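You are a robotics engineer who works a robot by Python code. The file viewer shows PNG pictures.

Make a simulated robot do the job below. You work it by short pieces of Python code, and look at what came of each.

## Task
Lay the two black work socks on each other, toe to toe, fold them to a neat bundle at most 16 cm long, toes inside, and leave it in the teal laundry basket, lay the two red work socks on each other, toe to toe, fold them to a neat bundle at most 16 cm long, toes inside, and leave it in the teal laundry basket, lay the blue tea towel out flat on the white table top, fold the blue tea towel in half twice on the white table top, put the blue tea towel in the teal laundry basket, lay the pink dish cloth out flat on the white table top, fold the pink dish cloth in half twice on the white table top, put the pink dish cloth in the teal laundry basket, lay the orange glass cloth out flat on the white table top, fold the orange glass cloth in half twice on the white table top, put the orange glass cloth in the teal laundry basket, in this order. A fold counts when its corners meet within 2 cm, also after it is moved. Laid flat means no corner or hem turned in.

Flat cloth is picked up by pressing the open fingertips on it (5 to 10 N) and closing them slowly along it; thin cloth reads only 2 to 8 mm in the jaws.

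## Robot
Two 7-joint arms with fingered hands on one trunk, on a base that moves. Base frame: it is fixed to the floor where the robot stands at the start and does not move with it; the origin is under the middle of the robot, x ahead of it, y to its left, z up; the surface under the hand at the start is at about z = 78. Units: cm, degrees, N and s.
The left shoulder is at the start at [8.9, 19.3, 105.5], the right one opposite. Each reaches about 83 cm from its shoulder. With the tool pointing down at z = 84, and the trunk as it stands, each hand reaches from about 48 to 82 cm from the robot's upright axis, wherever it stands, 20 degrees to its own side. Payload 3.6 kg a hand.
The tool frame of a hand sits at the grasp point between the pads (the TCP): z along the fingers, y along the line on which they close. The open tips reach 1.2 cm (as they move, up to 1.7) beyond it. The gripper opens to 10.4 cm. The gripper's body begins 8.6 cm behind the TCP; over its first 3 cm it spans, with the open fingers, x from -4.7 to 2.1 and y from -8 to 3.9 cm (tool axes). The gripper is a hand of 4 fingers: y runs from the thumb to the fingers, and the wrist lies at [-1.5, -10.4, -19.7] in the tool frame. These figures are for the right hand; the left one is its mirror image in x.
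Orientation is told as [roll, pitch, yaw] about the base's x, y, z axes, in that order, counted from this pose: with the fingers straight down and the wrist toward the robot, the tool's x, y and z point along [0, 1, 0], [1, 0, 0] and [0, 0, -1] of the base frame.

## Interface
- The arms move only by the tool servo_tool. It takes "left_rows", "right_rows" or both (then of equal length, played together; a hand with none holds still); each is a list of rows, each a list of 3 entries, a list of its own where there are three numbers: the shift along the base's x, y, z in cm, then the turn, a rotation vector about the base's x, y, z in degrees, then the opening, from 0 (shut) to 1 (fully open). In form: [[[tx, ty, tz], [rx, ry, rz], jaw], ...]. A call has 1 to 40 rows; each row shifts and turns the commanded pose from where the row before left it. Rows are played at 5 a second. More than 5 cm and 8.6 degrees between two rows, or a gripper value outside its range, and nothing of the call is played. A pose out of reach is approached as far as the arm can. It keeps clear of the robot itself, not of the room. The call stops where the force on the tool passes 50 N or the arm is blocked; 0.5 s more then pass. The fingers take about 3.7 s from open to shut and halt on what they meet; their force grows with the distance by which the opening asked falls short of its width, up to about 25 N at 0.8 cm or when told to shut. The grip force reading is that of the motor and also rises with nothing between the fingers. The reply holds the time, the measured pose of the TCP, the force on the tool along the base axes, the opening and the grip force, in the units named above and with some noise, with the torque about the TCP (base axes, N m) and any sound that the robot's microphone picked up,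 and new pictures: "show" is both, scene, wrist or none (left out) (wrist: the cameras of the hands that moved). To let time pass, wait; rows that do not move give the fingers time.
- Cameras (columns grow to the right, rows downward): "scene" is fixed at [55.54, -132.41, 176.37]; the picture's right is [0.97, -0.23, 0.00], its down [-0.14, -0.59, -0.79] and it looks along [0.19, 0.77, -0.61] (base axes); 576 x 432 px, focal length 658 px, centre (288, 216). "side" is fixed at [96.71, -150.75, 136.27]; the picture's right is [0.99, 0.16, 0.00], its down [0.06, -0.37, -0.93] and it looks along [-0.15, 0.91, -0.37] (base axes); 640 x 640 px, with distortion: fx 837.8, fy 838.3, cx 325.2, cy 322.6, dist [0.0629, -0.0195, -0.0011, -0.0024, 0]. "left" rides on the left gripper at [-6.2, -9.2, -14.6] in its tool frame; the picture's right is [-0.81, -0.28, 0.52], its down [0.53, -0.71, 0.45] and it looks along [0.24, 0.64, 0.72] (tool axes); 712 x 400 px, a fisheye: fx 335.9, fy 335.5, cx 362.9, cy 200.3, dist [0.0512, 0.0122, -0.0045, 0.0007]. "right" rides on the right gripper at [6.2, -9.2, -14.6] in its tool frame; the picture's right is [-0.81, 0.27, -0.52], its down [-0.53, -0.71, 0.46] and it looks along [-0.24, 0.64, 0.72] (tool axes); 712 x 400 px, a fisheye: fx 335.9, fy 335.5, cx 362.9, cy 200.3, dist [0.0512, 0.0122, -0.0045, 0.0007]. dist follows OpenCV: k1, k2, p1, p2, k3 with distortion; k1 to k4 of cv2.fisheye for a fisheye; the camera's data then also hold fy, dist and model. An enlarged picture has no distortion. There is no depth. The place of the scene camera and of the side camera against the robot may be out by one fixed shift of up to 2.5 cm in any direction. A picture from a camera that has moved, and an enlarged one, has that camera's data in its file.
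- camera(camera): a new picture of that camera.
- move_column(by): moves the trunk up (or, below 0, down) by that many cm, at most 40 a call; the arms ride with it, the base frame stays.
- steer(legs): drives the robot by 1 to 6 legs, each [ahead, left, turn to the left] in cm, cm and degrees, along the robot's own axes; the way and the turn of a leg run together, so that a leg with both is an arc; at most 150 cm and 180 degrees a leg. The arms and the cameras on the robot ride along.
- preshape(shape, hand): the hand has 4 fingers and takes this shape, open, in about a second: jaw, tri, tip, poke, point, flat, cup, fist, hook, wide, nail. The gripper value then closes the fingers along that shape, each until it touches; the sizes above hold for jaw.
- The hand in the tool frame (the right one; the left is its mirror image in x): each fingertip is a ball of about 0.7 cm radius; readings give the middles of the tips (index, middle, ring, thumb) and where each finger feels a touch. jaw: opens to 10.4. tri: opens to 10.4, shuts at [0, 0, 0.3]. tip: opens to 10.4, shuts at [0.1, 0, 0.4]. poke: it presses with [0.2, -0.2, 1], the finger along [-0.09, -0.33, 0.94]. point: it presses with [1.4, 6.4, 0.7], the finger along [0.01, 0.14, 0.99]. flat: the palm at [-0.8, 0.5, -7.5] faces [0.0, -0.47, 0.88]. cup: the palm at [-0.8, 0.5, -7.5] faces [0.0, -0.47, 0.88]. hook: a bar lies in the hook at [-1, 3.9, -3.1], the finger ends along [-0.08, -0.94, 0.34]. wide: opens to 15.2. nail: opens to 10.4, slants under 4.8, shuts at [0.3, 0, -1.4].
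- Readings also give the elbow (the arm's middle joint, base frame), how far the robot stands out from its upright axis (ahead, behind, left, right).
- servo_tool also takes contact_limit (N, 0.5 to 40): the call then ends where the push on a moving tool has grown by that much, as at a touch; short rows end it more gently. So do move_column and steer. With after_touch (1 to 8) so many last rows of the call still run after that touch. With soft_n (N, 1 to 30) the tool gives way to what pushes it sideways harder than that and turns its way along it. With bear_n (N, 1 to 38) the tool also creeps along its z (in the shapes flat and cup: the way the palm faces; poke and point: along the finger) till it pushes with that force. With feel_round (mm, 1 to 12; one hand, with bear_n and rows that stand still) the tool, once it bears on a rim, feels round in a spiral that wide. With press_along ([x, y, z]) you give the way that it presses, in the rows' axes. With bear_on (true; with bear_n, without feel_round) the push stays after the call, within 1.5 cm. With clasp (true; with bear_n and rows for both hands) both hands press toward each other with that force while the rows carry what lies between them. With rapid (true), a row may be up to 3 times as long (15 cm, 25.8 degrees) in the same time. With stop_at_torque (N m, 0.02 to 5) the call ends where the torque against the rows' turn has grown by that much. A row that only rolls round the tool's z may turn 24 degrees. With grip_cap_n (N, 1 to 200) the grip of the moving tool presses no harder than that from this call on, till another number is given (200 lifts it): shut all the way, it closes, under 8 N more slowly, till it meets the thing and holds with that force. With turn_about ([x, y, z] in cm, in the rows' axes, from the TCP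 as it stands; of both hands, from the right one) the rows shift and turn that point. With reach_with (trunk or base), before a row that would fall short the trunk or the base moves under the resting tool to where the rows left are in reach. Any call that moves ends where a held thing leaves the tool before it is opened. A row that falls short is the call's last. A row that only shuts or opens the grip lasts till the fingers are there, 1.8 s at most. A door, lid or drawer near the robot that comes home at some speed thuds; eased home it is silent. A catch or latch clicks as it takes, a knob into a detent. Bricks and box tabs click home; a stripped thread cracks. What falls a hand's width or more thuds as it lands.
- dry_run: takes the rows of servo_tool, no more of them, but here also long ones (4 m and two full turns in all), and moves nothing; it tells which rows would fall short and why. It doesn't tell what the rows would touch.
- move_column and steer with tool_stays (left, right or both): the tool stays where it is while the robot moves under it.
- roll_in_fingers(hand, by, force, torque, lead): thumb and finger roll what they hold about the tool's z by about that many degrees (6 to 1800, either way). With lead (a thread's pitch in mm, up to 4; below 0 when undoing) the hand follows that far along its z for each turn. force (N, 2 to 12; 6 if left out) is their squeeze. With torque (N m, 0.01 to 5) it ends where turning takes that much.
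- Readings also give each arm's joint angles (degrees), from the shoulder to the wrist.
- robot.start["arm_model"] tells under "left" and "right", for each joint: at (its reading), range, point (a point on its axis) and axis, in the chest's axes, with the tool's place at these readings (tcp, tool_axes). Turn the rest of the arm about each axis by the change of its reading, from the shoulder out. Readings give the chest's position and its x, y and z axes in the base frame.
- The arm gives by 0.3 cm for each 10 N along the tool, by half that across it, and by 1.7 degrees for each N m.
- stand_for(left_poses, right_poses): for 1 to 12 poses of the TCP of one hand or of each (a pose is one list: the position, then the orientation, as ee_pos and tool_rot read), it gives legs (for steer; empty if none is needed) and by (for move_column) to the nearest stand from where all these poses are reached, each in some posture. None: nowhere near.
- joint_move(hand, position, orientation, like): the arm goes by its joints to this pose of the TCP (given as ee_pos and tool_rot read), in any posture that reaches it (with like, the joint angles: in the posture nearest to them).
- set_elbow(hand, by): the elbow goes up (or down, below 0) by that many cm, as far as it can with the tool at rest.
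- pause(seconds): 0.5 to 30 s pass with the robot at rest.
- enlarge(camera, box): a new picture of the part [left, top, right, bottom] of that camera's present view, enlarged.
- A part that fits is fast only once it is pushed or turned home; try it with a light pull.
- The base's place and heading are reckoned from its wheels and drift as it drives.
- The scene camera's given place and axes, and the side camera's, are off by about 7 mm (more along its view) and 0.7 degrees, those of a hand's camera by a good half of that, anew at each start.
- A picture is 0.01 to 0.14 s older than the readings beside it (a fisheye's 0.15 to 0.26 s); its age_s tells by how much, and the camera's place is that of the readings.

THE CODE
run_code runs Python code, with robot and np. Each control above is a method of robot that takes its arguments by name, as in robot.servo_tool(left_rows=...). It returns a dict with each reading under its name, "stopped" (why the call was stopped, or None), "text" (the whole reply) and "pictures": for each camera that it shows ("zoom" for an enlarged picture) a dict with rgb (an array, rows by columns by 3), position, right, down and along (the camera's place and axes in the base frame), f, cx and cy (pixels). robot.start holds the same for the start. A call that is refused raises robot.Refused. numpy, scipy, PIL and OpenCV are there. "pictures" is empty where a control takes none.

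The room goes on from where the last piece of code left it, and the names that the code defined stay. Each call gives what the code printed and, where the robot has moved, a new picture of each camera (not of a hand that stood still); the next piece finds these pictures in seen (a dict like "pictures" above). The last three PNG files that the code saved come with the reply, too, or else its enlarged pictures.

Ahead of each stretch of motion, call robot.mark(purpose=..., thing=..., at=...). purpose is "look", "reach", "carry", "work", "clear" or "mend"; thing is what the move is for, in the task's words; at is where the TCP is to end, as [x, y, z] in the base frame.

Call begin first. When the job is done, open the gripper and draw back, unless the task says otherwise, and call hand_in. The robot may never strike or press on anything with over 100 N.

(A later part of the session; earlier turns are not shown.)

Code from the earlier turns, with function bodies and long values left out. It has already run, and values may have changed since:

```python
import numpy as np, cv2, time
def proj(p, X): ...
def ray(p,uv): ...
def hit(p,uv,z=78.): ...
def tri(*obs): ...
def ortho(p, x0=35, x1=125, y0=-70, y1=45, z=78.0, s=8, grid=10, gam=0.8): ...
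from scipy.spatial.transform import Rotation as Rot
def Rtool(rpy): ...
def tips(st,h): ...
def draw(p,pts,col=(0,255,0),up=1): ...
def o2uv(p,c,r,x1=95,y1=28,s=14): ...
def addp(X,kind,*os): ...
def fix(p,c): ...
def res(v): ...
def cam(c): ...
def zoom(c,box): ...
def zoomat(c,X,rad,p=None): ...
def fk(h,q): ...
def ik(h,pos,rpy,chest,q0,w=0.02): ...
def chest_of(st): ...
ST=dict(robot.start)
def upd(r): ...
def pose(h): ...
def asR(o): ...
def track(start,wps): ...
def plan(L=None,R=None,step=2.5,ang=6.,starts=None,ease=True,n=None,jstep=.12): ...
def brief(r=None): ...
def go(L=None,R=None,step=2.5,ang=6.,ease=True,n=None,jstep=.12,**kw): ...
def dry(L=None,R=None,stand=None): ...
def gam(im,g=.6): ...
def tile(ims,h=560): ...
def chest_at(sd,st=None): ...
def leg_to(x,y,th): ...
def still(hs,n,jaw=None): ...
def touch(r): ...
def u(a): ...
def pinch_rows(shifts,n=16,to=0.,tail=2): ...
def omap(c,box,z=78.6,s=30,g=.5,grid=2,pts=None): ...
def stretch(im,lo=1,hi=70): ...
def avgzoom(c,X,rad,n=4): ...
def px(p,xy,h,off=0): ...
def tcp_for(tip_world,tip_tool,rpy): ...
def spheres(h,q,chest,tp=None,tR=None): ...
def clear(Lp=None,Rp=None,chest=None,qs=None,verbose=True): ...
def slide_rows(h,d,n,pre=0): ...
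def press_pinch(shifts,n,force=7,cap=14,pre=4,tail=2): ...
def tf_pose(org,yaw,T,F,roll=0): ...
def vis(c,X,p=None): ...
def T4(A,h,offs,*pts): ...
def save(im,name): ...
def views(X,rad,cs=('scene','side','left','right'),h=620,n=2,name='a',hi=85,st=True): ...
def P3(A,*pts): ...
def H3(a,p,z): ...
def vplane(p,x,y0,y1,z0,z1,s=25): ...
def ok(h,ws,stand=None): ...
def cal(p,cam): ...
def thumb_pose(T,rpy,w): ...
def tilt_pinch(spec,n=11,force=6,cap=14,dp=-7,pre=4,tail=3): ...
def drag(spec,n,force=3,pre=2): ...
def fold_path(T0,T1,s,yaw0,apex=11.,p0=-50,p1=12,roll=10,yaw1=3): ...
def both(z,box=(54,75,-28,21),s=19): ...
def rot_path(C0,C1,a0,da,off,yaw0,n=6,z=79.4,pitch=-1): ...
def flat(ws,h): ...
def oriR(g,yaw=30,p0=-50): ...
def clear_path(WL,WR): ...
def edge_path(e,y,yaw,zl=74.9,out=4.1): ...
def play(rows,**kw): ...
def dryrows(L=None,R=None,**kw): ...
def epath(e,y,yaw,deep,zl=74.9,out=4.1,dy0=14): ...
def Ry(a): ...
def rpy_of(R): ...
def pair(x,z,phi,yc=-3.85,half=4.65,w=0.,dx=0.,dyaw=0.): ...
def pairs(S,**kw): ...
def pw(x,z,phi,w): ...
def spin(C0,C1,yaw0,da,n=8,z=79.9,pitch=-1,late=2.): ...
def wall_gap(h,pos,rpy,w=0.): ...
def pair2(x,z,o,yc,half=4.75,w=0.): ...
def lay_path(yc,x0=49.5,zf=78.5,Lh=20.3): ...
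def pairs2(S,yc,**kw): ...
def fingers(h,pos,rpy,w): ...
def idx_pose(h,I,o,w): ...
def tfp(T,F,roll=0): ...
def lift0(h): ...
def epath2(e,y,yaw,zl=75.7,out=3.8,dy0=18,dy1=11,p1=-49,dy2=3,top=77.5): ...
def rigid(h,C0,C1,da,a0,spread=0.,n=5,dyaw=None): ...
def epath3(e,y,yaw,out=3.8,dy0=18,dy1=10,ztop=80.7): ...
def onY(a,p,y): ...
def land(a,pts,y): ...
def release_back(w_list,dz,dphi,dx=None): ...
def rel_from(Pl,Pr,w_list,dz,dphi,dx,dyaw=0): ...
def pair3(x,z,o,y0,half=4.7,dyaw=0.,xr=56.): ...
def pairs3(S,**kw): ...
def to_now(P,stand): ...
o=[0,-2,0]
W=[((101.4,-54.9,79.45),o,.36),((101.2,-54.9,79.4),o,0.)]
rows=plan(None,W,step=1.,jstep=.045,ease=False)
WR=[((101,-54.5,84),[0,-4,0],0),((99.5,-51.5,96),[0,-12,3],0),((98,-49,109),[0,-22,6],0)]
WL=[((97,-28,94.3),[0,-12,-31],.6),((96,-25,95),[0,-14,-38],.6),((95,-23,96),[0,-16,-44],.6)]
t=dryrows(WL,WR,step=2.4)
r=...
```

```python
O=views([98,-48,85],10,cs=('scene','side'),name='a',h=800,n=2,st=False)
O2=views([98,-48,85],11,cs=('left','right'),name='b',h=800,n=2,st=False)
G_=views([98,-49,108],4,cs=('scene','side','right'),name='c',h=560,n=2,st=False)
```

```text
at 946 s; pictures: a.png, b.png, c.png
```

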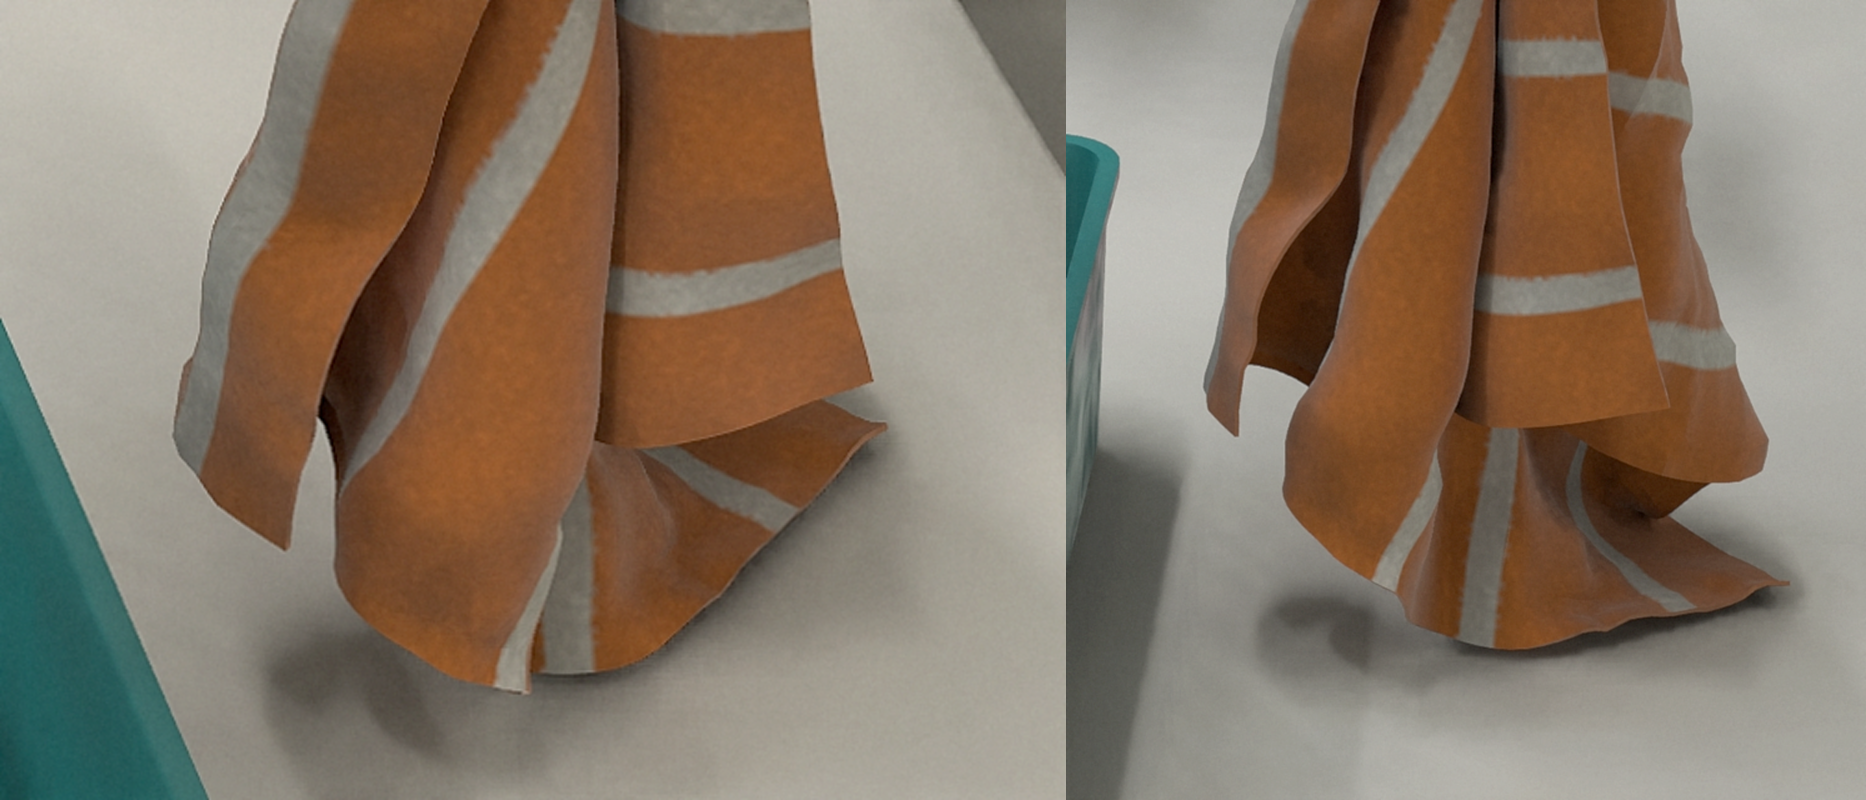

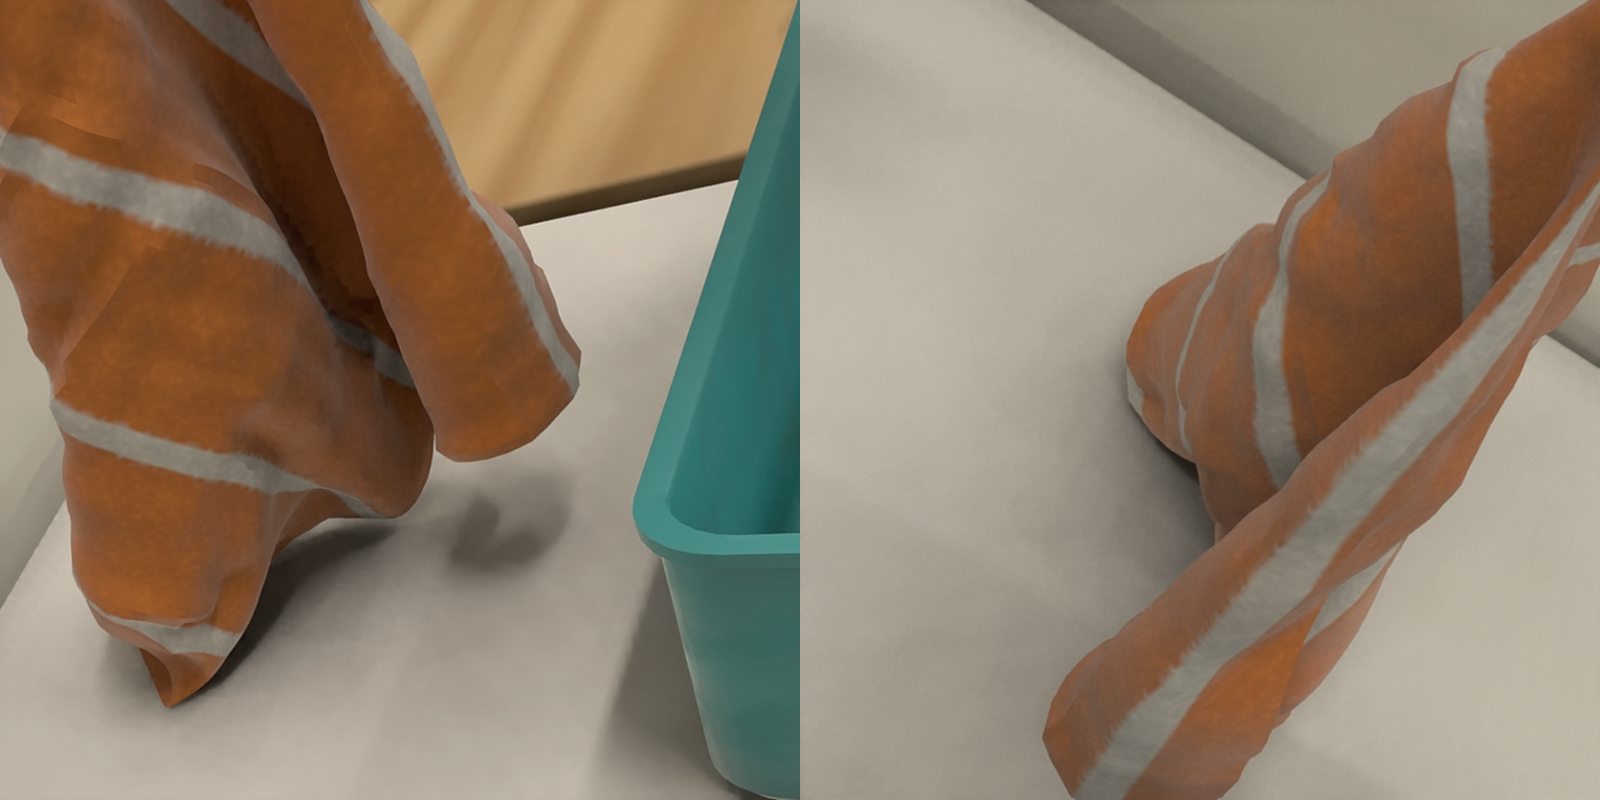

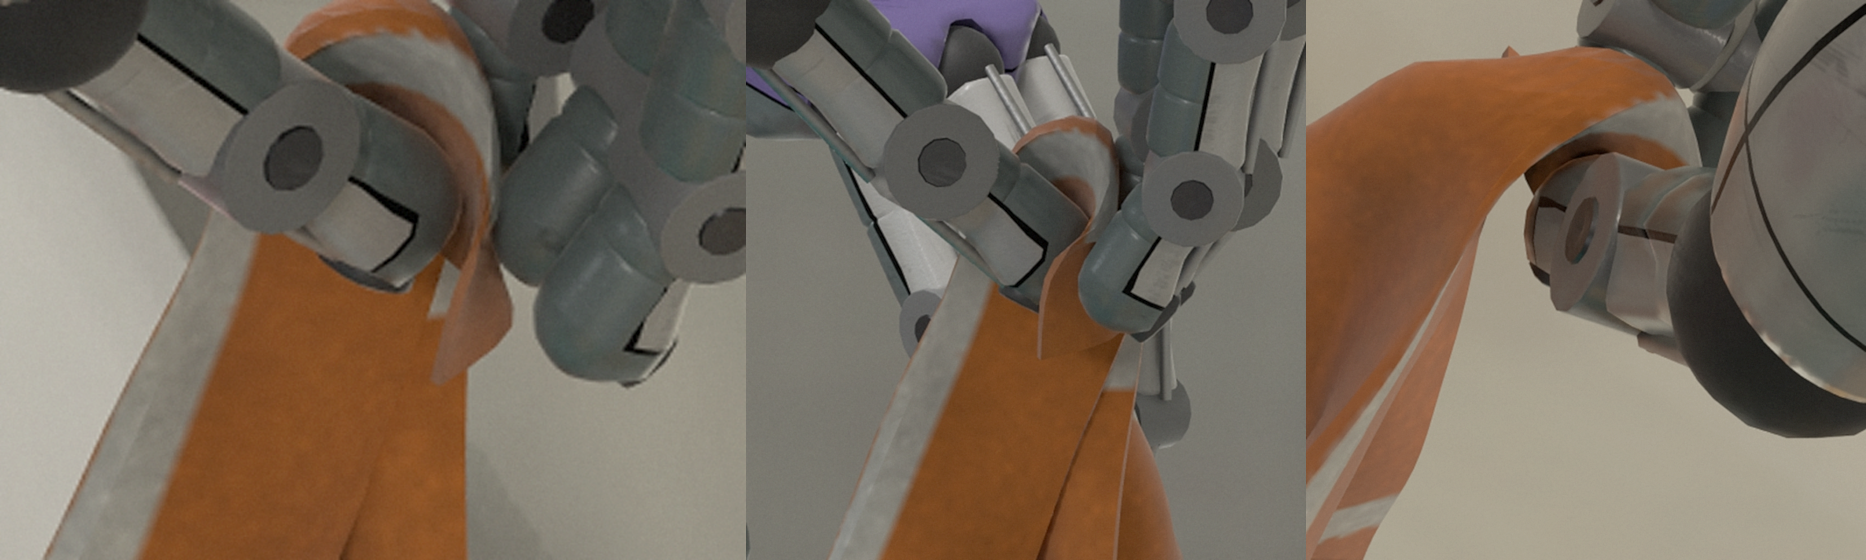

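```python
print('B',P3(O,(287,549),(1237,436)),'C',P3(O,(872,381),(1669,406)),'Cstripe',P3(O,(841,254),(1637,281)),'Chem',P3(O,(620,445),(1500,428)),'D',P3(O,(885,428),(1788,583)))
def to_stand(P,stand):
    bx,by,bh=ST['robot x, y, heading']; Rz=Rot.from_euler('z',stand[2]-bh,degrees=True).as_matrix()
    return (Rz@(np.array(P,float)-[bx,by,0])+[stand[0],stand[1],0]).round(1)
for o in ([0,-25,40],[0,-30,70],[0,-40,85],[20,-20,60]):
    for p in ((60,-8,124),(66,-8,128)):
        print(o,p,dry(None,[(p,o)],stand=(0.5,-3,0)).split('\n')[0][:120])
for o in ([-60,0,0],[-55,0,-30],[-45,-15,-20],[-60,0,20]):
    print(o,dry([((60,-1,98),o)],None,stand=(0.5,-3,0)).split('\n')[0][:120])
```

```text
B (array([ 92.58, -50.12,  84.2 ]), [0.03, 0.03]) C (array([103.06, -50.71,  86.25]), [0.01, 0.01]) Cstripe (array([102.06, -50.72,  89.57]), [0.02, 0.02]) Chem (array([ 99.  , -49.57,  84.66]), [0.05, 0.05]) D (array([106.79, -44.88,  78.41]), [0.01, 0.01])
[0, -25, 40] (60, -8, 124) every row is in reach
[0, -25, 40] (66, -8, 128) every row is in reach
[0, -30, 70] (60, -8, 124) every row is in reach
[0, -30, 70] (66, -8, 128) right hand would fall short: row 1 (row 1: the arm is stretched; short by 1.5 cm and 5.0 degrees; the last pose is in re
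[0, -40, 85] (60, -8, 124) every row is in reach
[0, -40, 85] (66, -8, 128) right hand would fall short: row 1 (row 1: the arm is stretched; short by 3.5 cm and 14.0 degrees; no clear posture reac
[20, -20, 60] (60, -8, 124) every row is in reach
[20, -20, 60] (66, -8, 128) right hand would fall short: row 1 (row 1: the arm is stretched; short by 6.0 cm and 18.0 degrees; no clear posture reac
[-60, 0, 0] every row is in reach
[-55, 0, -30] every row is in reach
[-45, -15, -20] every row is in reach
[-60, 0, 20] every row is in reach
at 946 s; pictures: scene, side
```

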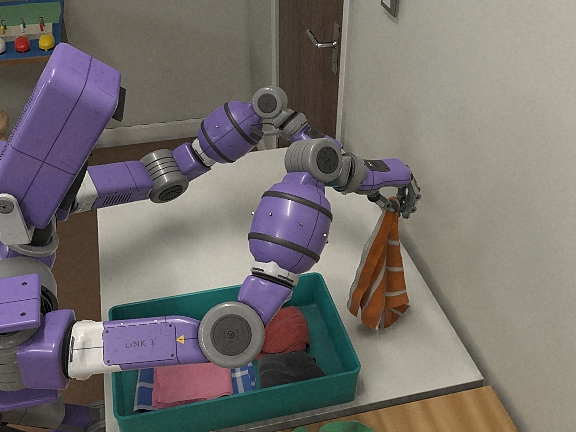

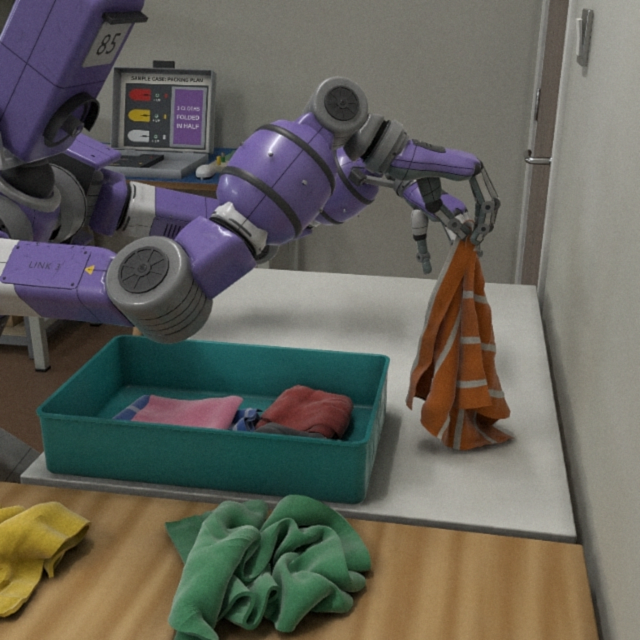

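```python
WR=[((96.5,-47,117),[0,-27,22],0),((91,-45,124),[0,-30,45],0),((86,-46,125),[0,-32,66],0)]
WL=[((93,-21,97),[-10,-13,-40],.6),((90,-20,98),[-25,-8,-32],.55),((87,-21,99),[-42,-3,-25],.5)]
t=dryrows(WL,WR,step=2.2,ang=5); print(t); clear_path(WL,WR)
if 'every' in t:
    robot.mark(purpose='carry',thing='orange glass cloth',at=[62,-6,125])
    r=go(WL,WR,step=2.2,ang=5); touch(r)
    O=views([87,-45,104],23,cs=('scene','side','left'),name='a',h=700,n=1,st=False)
```

```text
N=15 every row is in reach
(26.1, 'fingers', 'fingers') (29.4, 'knuckle', 'fingers') (31.3, 'cam', 'fingers') 
t=949.9 stopped=None
 L pos[86.94, -20.89, 98.97] rot[-41.9, -2.9, -25.1] F[0.2, 0.0, 0.3] w=5.18 gf=0.2 elbow[59.2, -7.8, 96.2]
 R pos[86.05, -45.95, 125.02] rot[-0.4, -32.2, 66.3] F[-0.6, -1.3, 0.1] w=0.61 gf=11.9 elbow[63.7, -68.5, 112.3]
   left_fingertips: [[-0.62, 3.37, 0.35], [1.03, 3.31, 0.43], [2.68, 3.42, 0.07], [0.01, -3.38, 0.29]]
   right_fingertips: [[0.61, 0.96, 0.4], [-1.06, 0.86, 0.35], [-2.69, 0.59, 0.12], [0.06, -0.41, 0.09]]
at 952 s; pictures: scene, right, left, side, a.png
```

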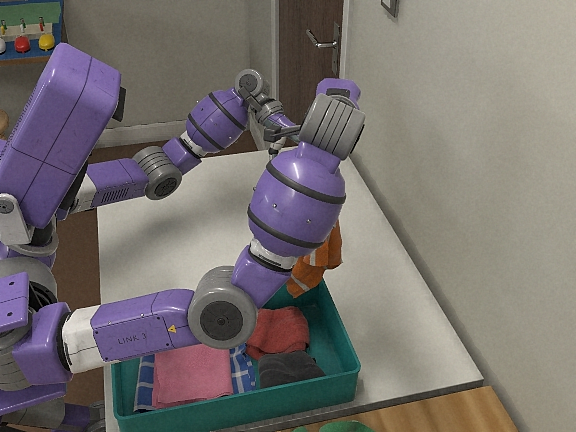

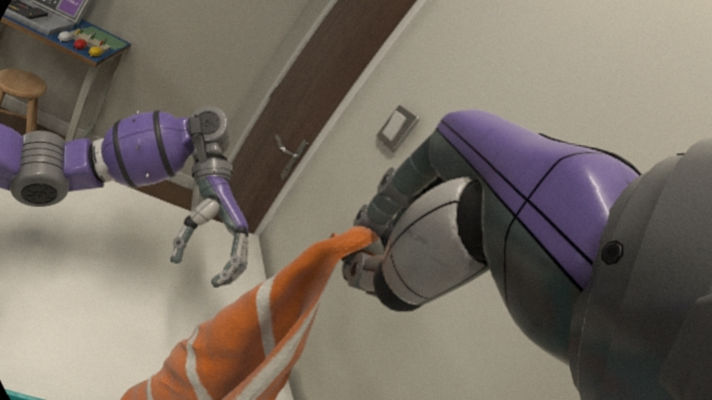

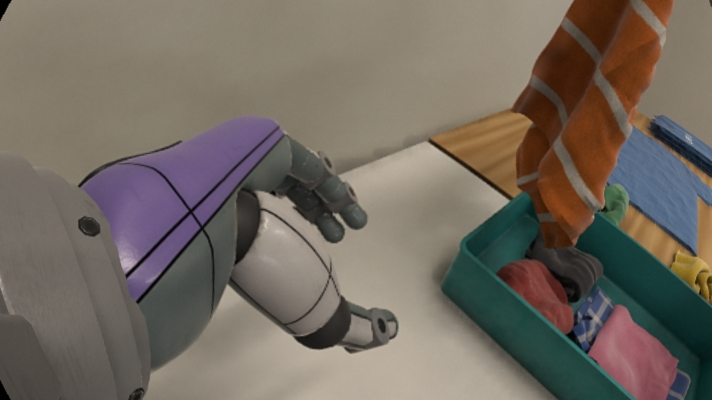

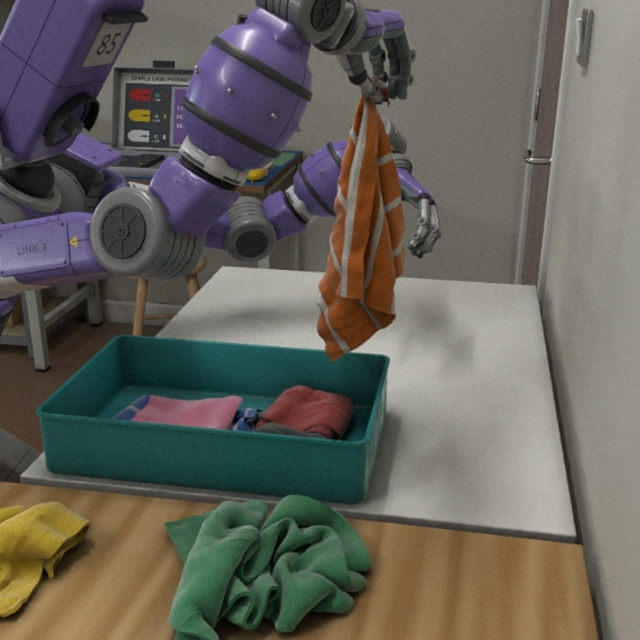

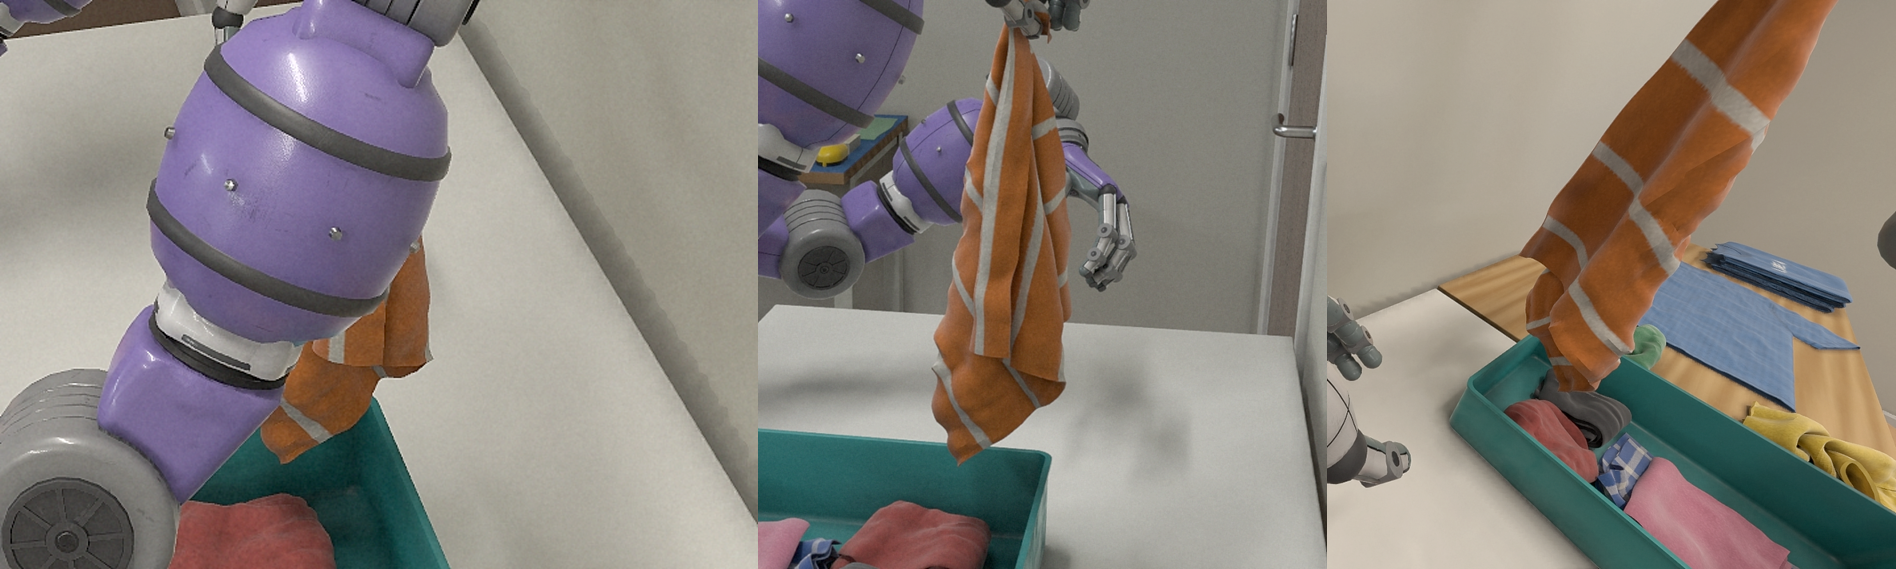

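```python
lg=leg_to(0.5,-3,0); print(lg); r=upd(robot.steer(legs=[lg])); brief(); print(ST['robot x, y, heading'],r['stopped'])
X=np.array(ST['right_ee_pos'])+[0,3,-23]
O=views(X,11,cs=('scene','side','left','right'),name='a',h=700,n=2,st=False)
O2=views(X,11,cs=('left',),name='b',h=900,n=2,st=False)
```

```text
[-23.88, 39.88, -0.3]
t=958.2 stopped=None
 L pos[63.47, 17.84, 98.98] rot[-41.8, -2.9, -25.9] F[0.1, 0.1, 0.2] w=5.18 gf=0.0 elbow[35.9, 31.3, 96.2]
 R pos[62.15, -7.16, 125.06] rot[-0.4, -32.1, 65.4] F[-0.7, -1.1, 0.1] w=0.61 gf=12.3 elbow[39.6, -29.4, 112.3]
[1.02, -3.19, -0.5] None
at 962 s; pictures: scene, right, left, side, a.png, b.png
```

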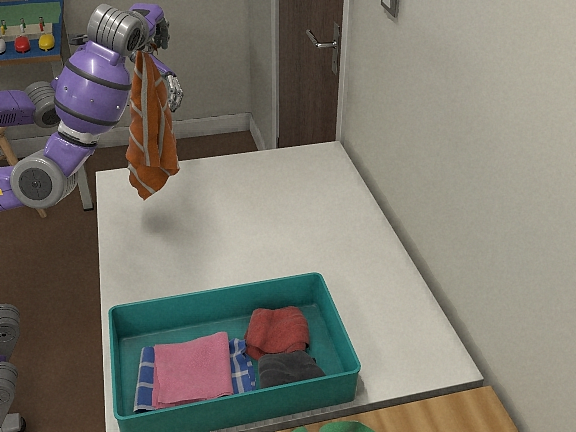

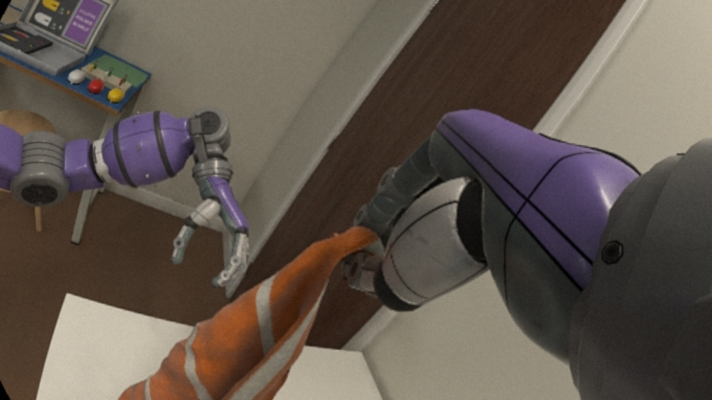

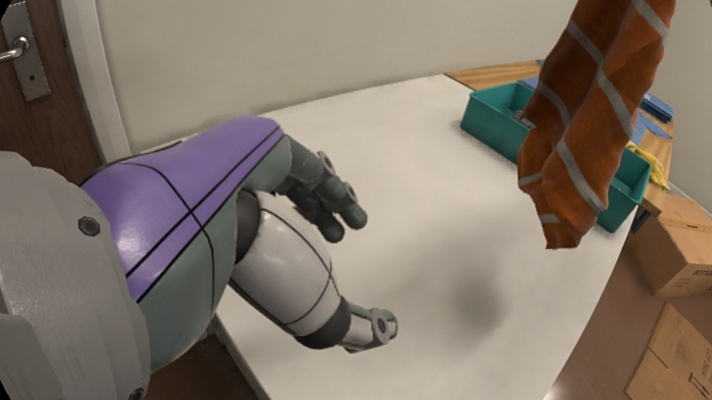

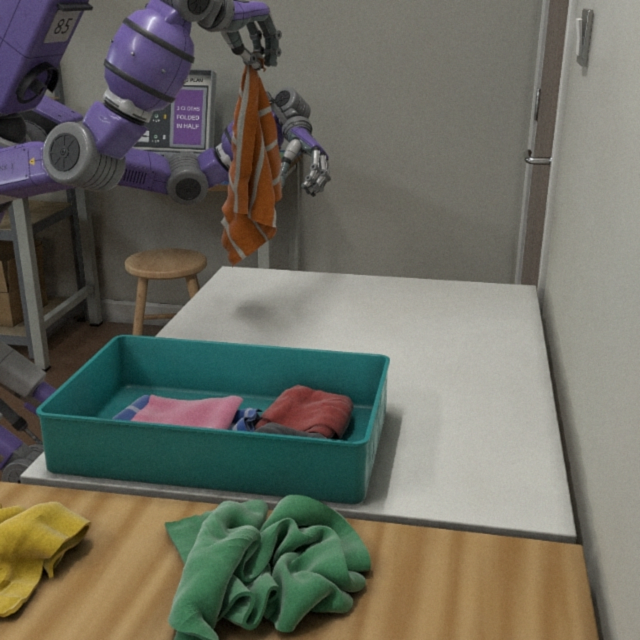

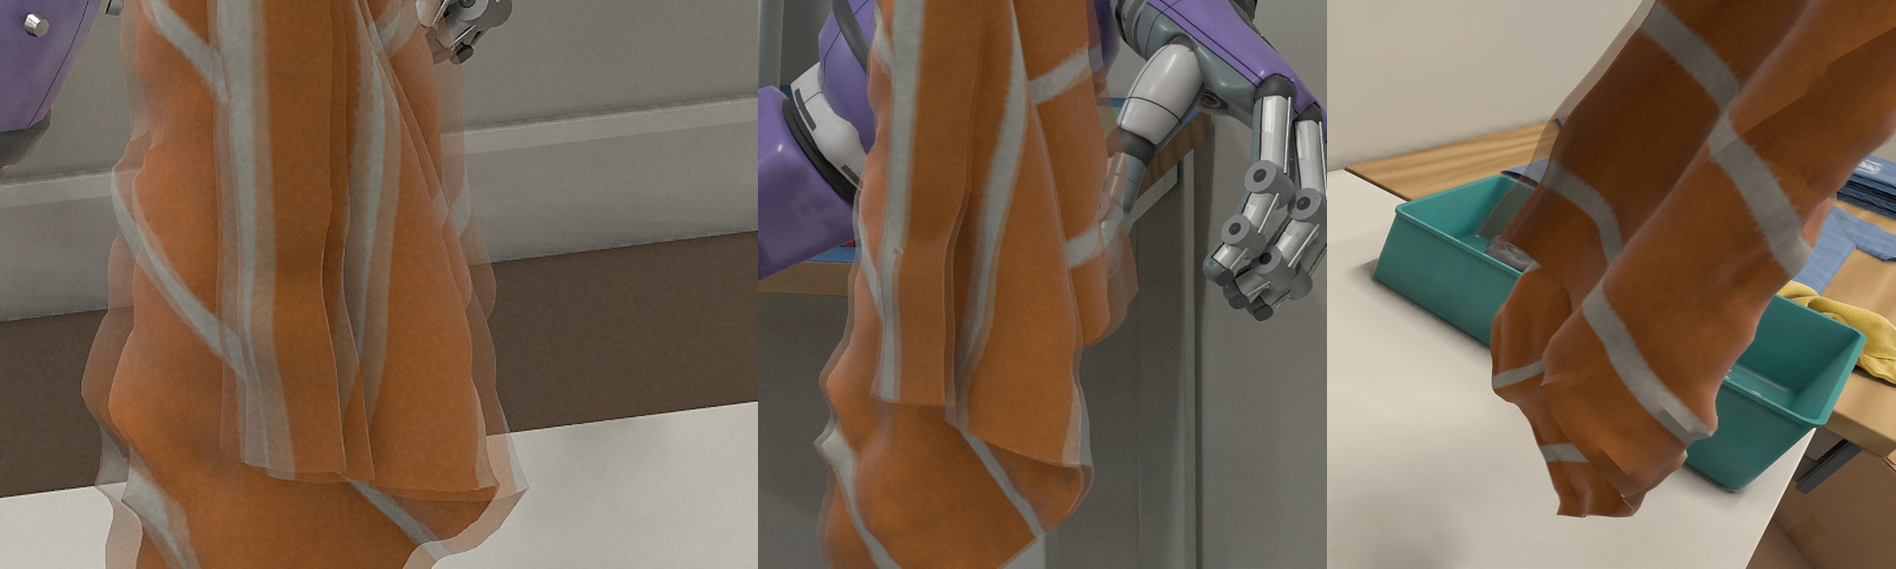

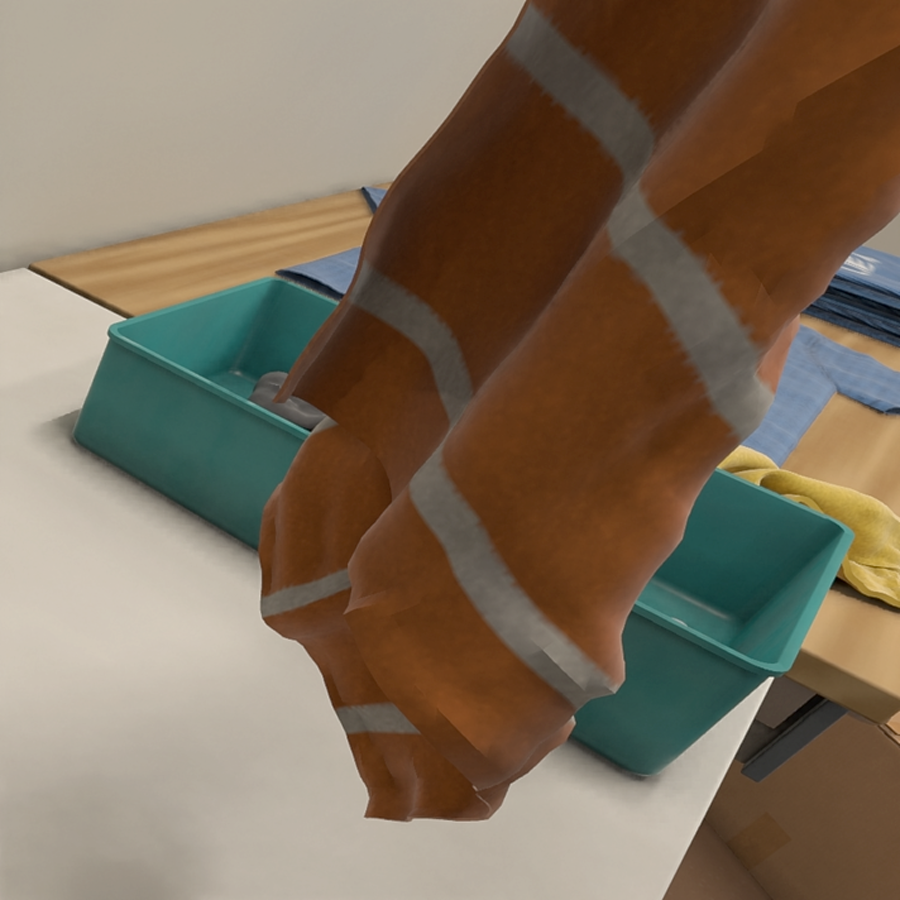

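```python
upd(robot.pause(seconds=3))
X=np.array([65,-3,102.5])
O=views(X,7,cs=('scene','side','left'),name='a',h=640,n=2,st=False)
```

```text
at 965 s; pictures: scene, side, a.png
```

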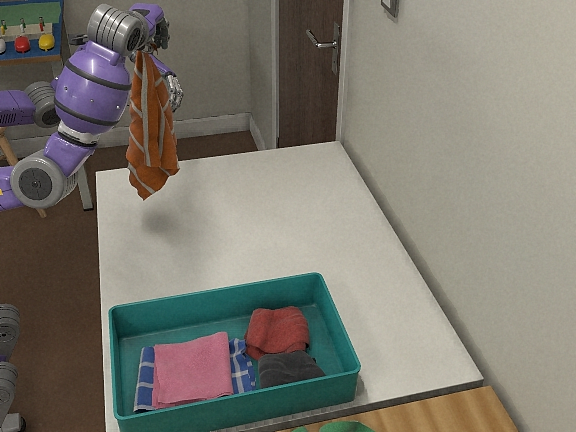

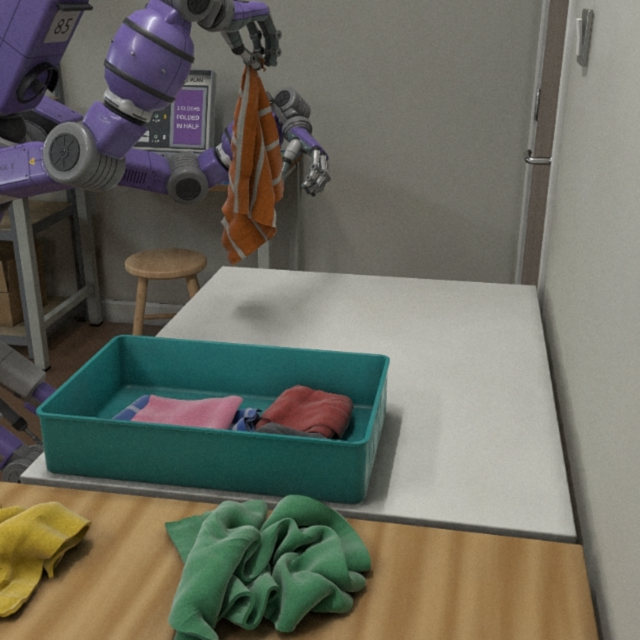

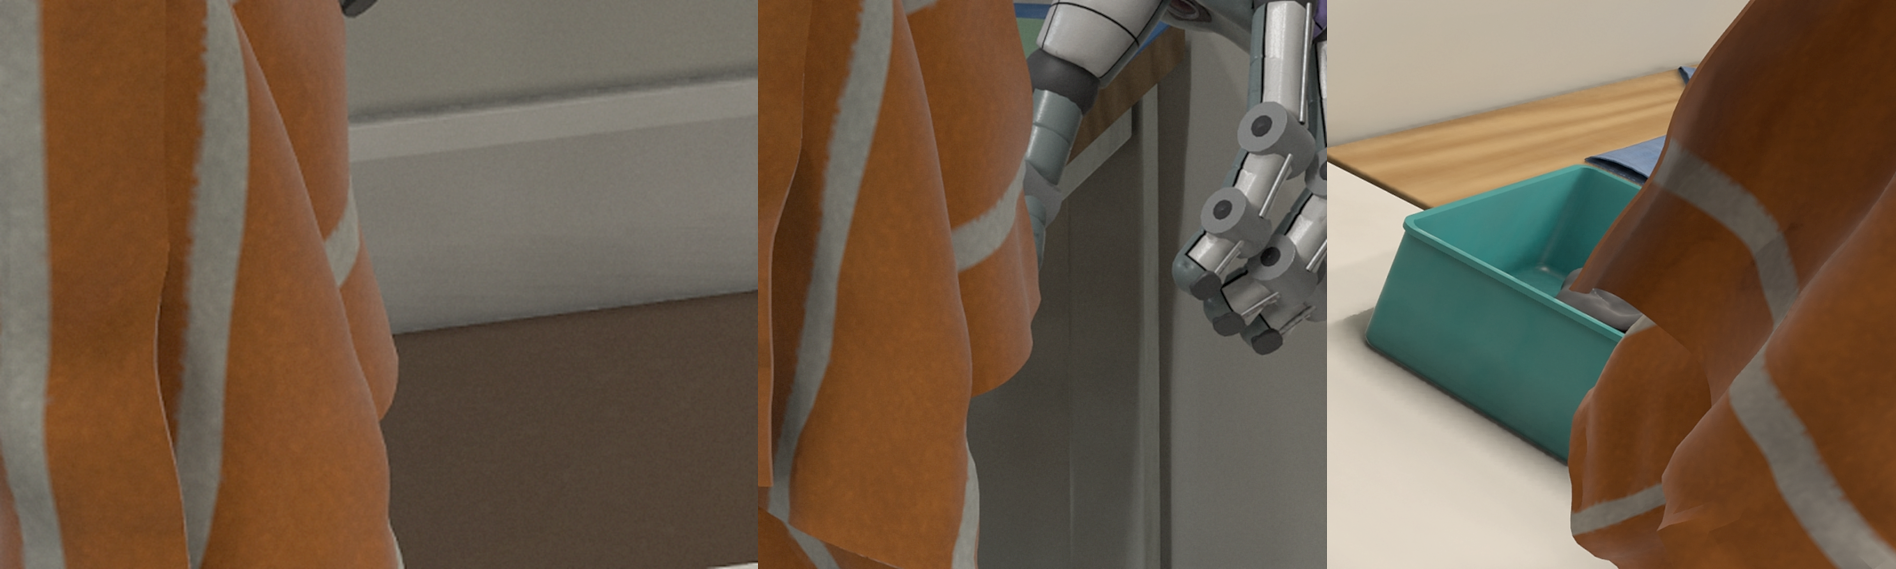

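```python
print('C',P3(O,None,(1040,297),(1560,296)),'stripe',P3(O,None,(1025,180),(1660,168)),'hem',P3(O,None,(1000,385),(1690,355)))
O0=views([62,-2,101],10,cs=('left',),name='b',h=800,n=2,st=False)
W=[((64.5,12,101),[-52,-1,-18],.45),((65,7.5,103),[-58,0,-12],.42)]
t=dryrows(W,None,step=2.); print(t)
robot.mark(purpose='reach',thing='orange glass cloth',at=[65,-2.5,103.5])
r=go(W,None,step=2.); clear()
O1=views([62,-2,101],10,cs=('left',),name='c',h=800,n=2,st=False)
save(tile([gam(O0[0]['rgb'],.7),gam(O1[0]['rgb'],.7)],850),'a'); O0[0]['h']=850;O0[0]['off']=0;O1[0]['h']=850;O1[0]['off']=850
```

```text
C (array([ 64.84,  -1.43, 102.43]), [0.2, 0.2]) stripe (array([ 64.72,  -2.97, 105.59]), [0.05, 0.05]) hem (array([ 63.3 ,  -4.8 , 101.05]), [1.05, 1.05])
N=8 every row is in reach
t=967.4 stopped=None
 L pos[64.97, 7.45, 103.01] rot[-58.2, 0.1, -12.2] F[0.4, 0.3, 0.1] w=4.45 gf=0.0 elbow[36.7, 27.0, 93.0]
 R pos[62.24, -7.22, 125.03] rot[-0.3, -32.2, 65.4] F[-0.7, -1.2, 0.1] w=0.61 gf=12.4 elbow[39.6, -29.4, 112.3]
gap (22.9, 'cam', 'fingers') lowest (86.0, 'left', 'elbow') err 0 0
at 967 s; pictures: scene, left, side, b.png, c.png, a.png
```

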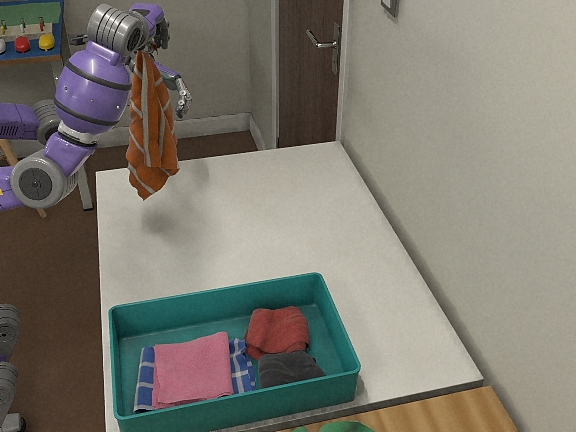

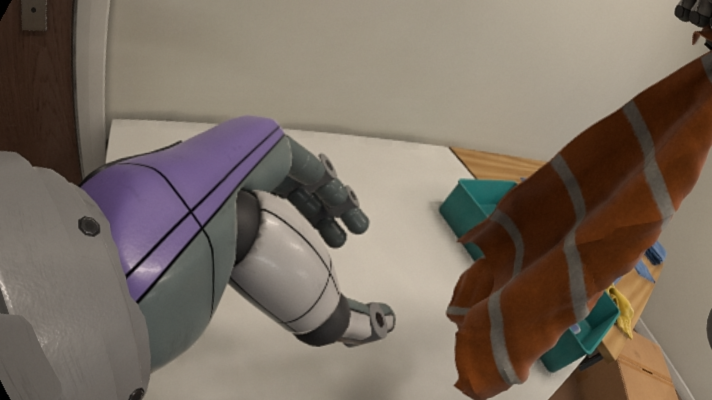

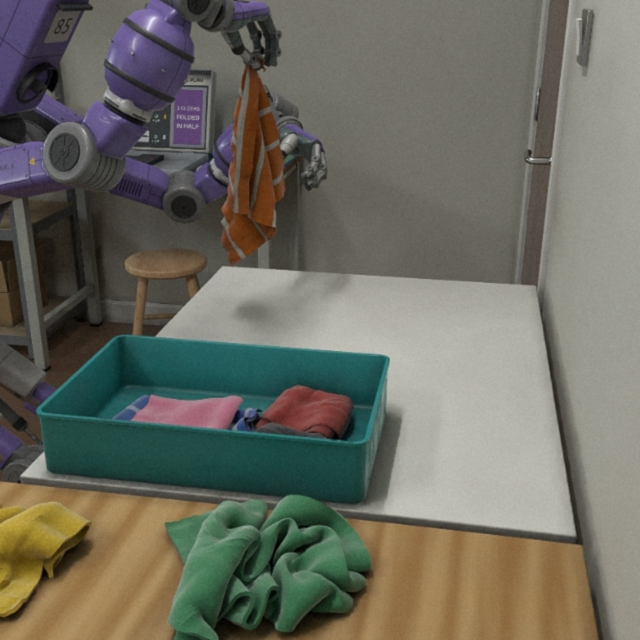

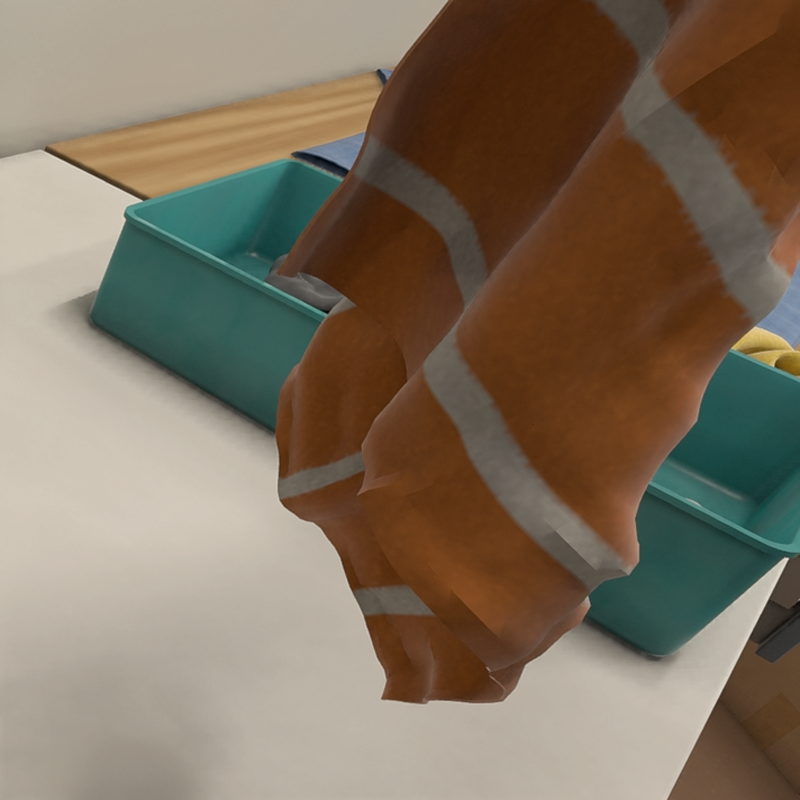

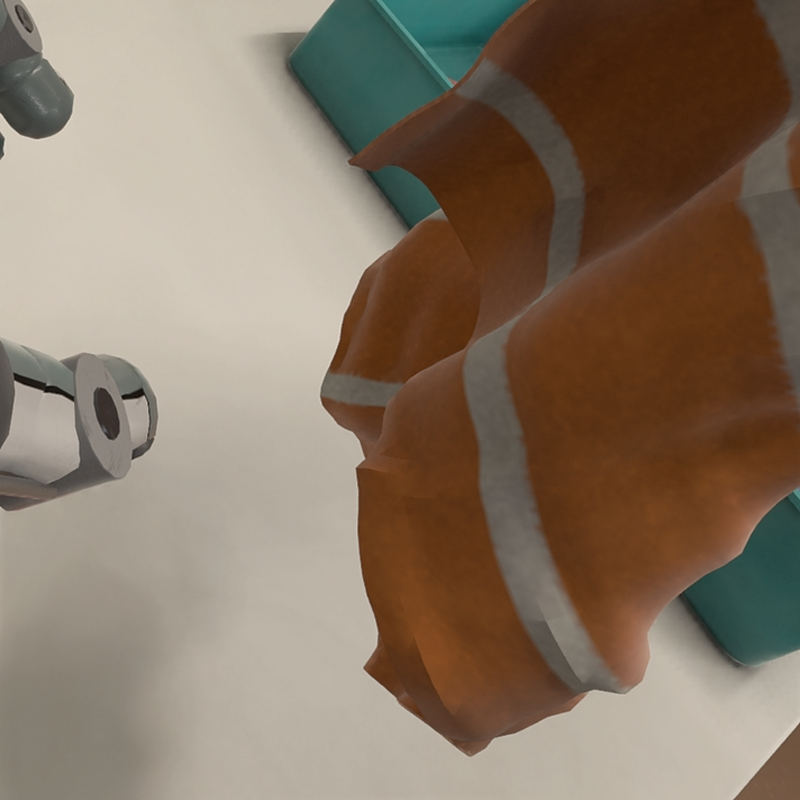

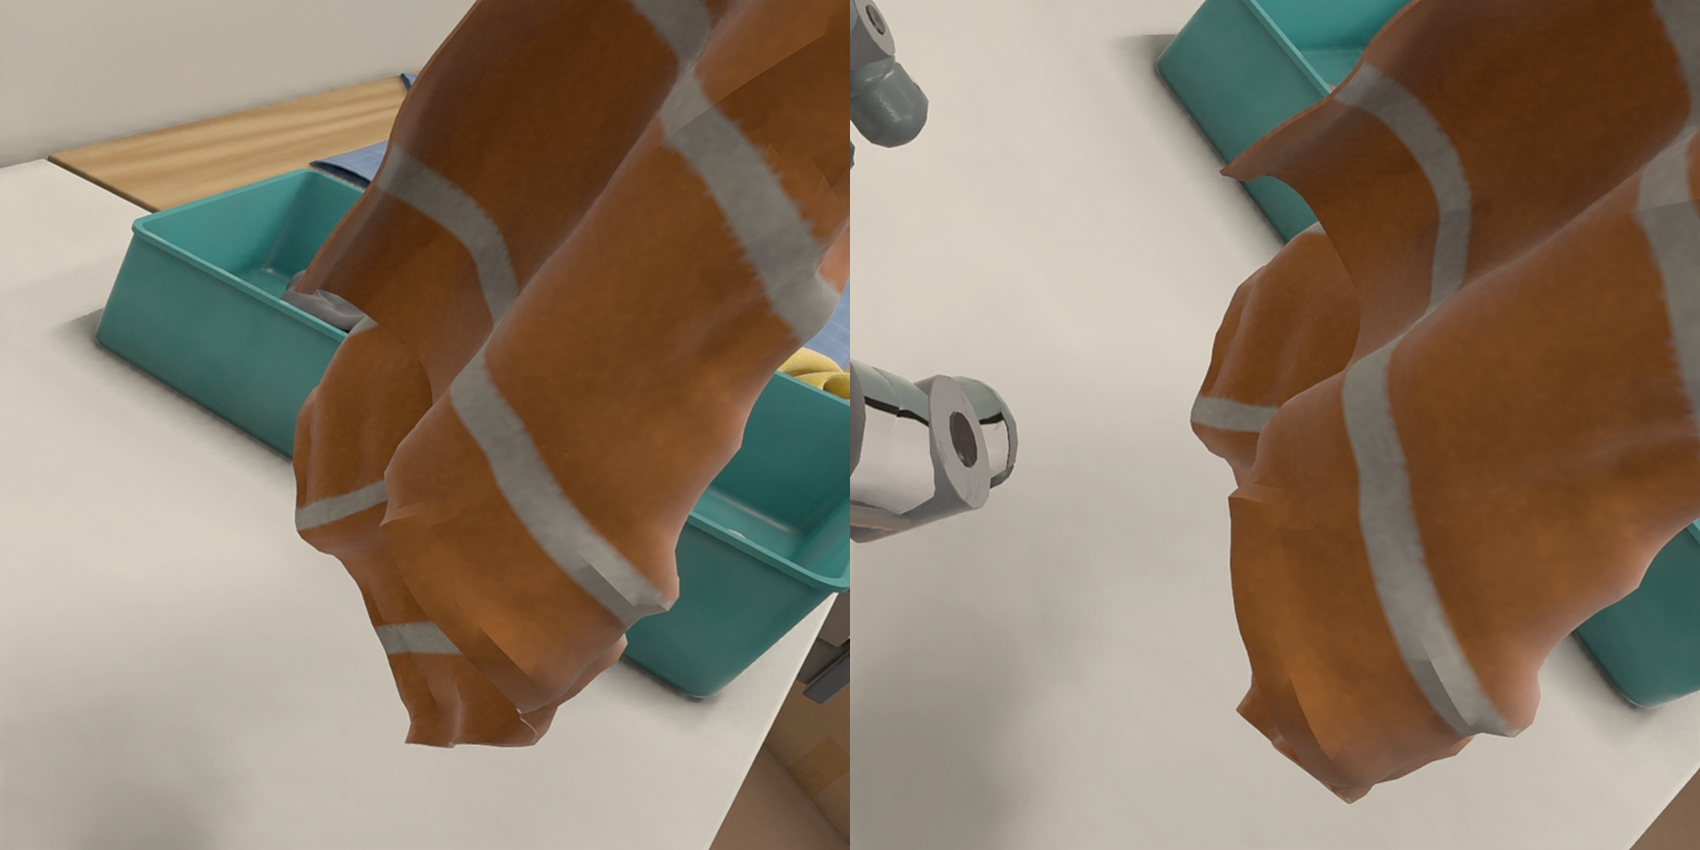

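```python
brief()
A=views([63,-5,106],22,name='a')
save(gam(cam('left')['rgb'],.8),'b')
B=views([64,-3,103],8,name='c',cs=('left','side','right'))
```

```text
t=967.4 stopped=None
 L pos[64.97, 7.45, 103.01] rot[-58.2, 0.1, -12.2] F[0.4, 0.3, 0.1] w=4.45 gf=0.0 elbow[36.7, 27.0, 93.0]
 R pos[62.24, -7.22, 125.03] rot[-0.3, -32.2, 65.4] F[-0.7, -1.2, 0.1] w=0.61 gf=12.4 elbow[39.6, -29.4, 112.3]
at 967 s; pictures: a.png, b.png, c.png
```

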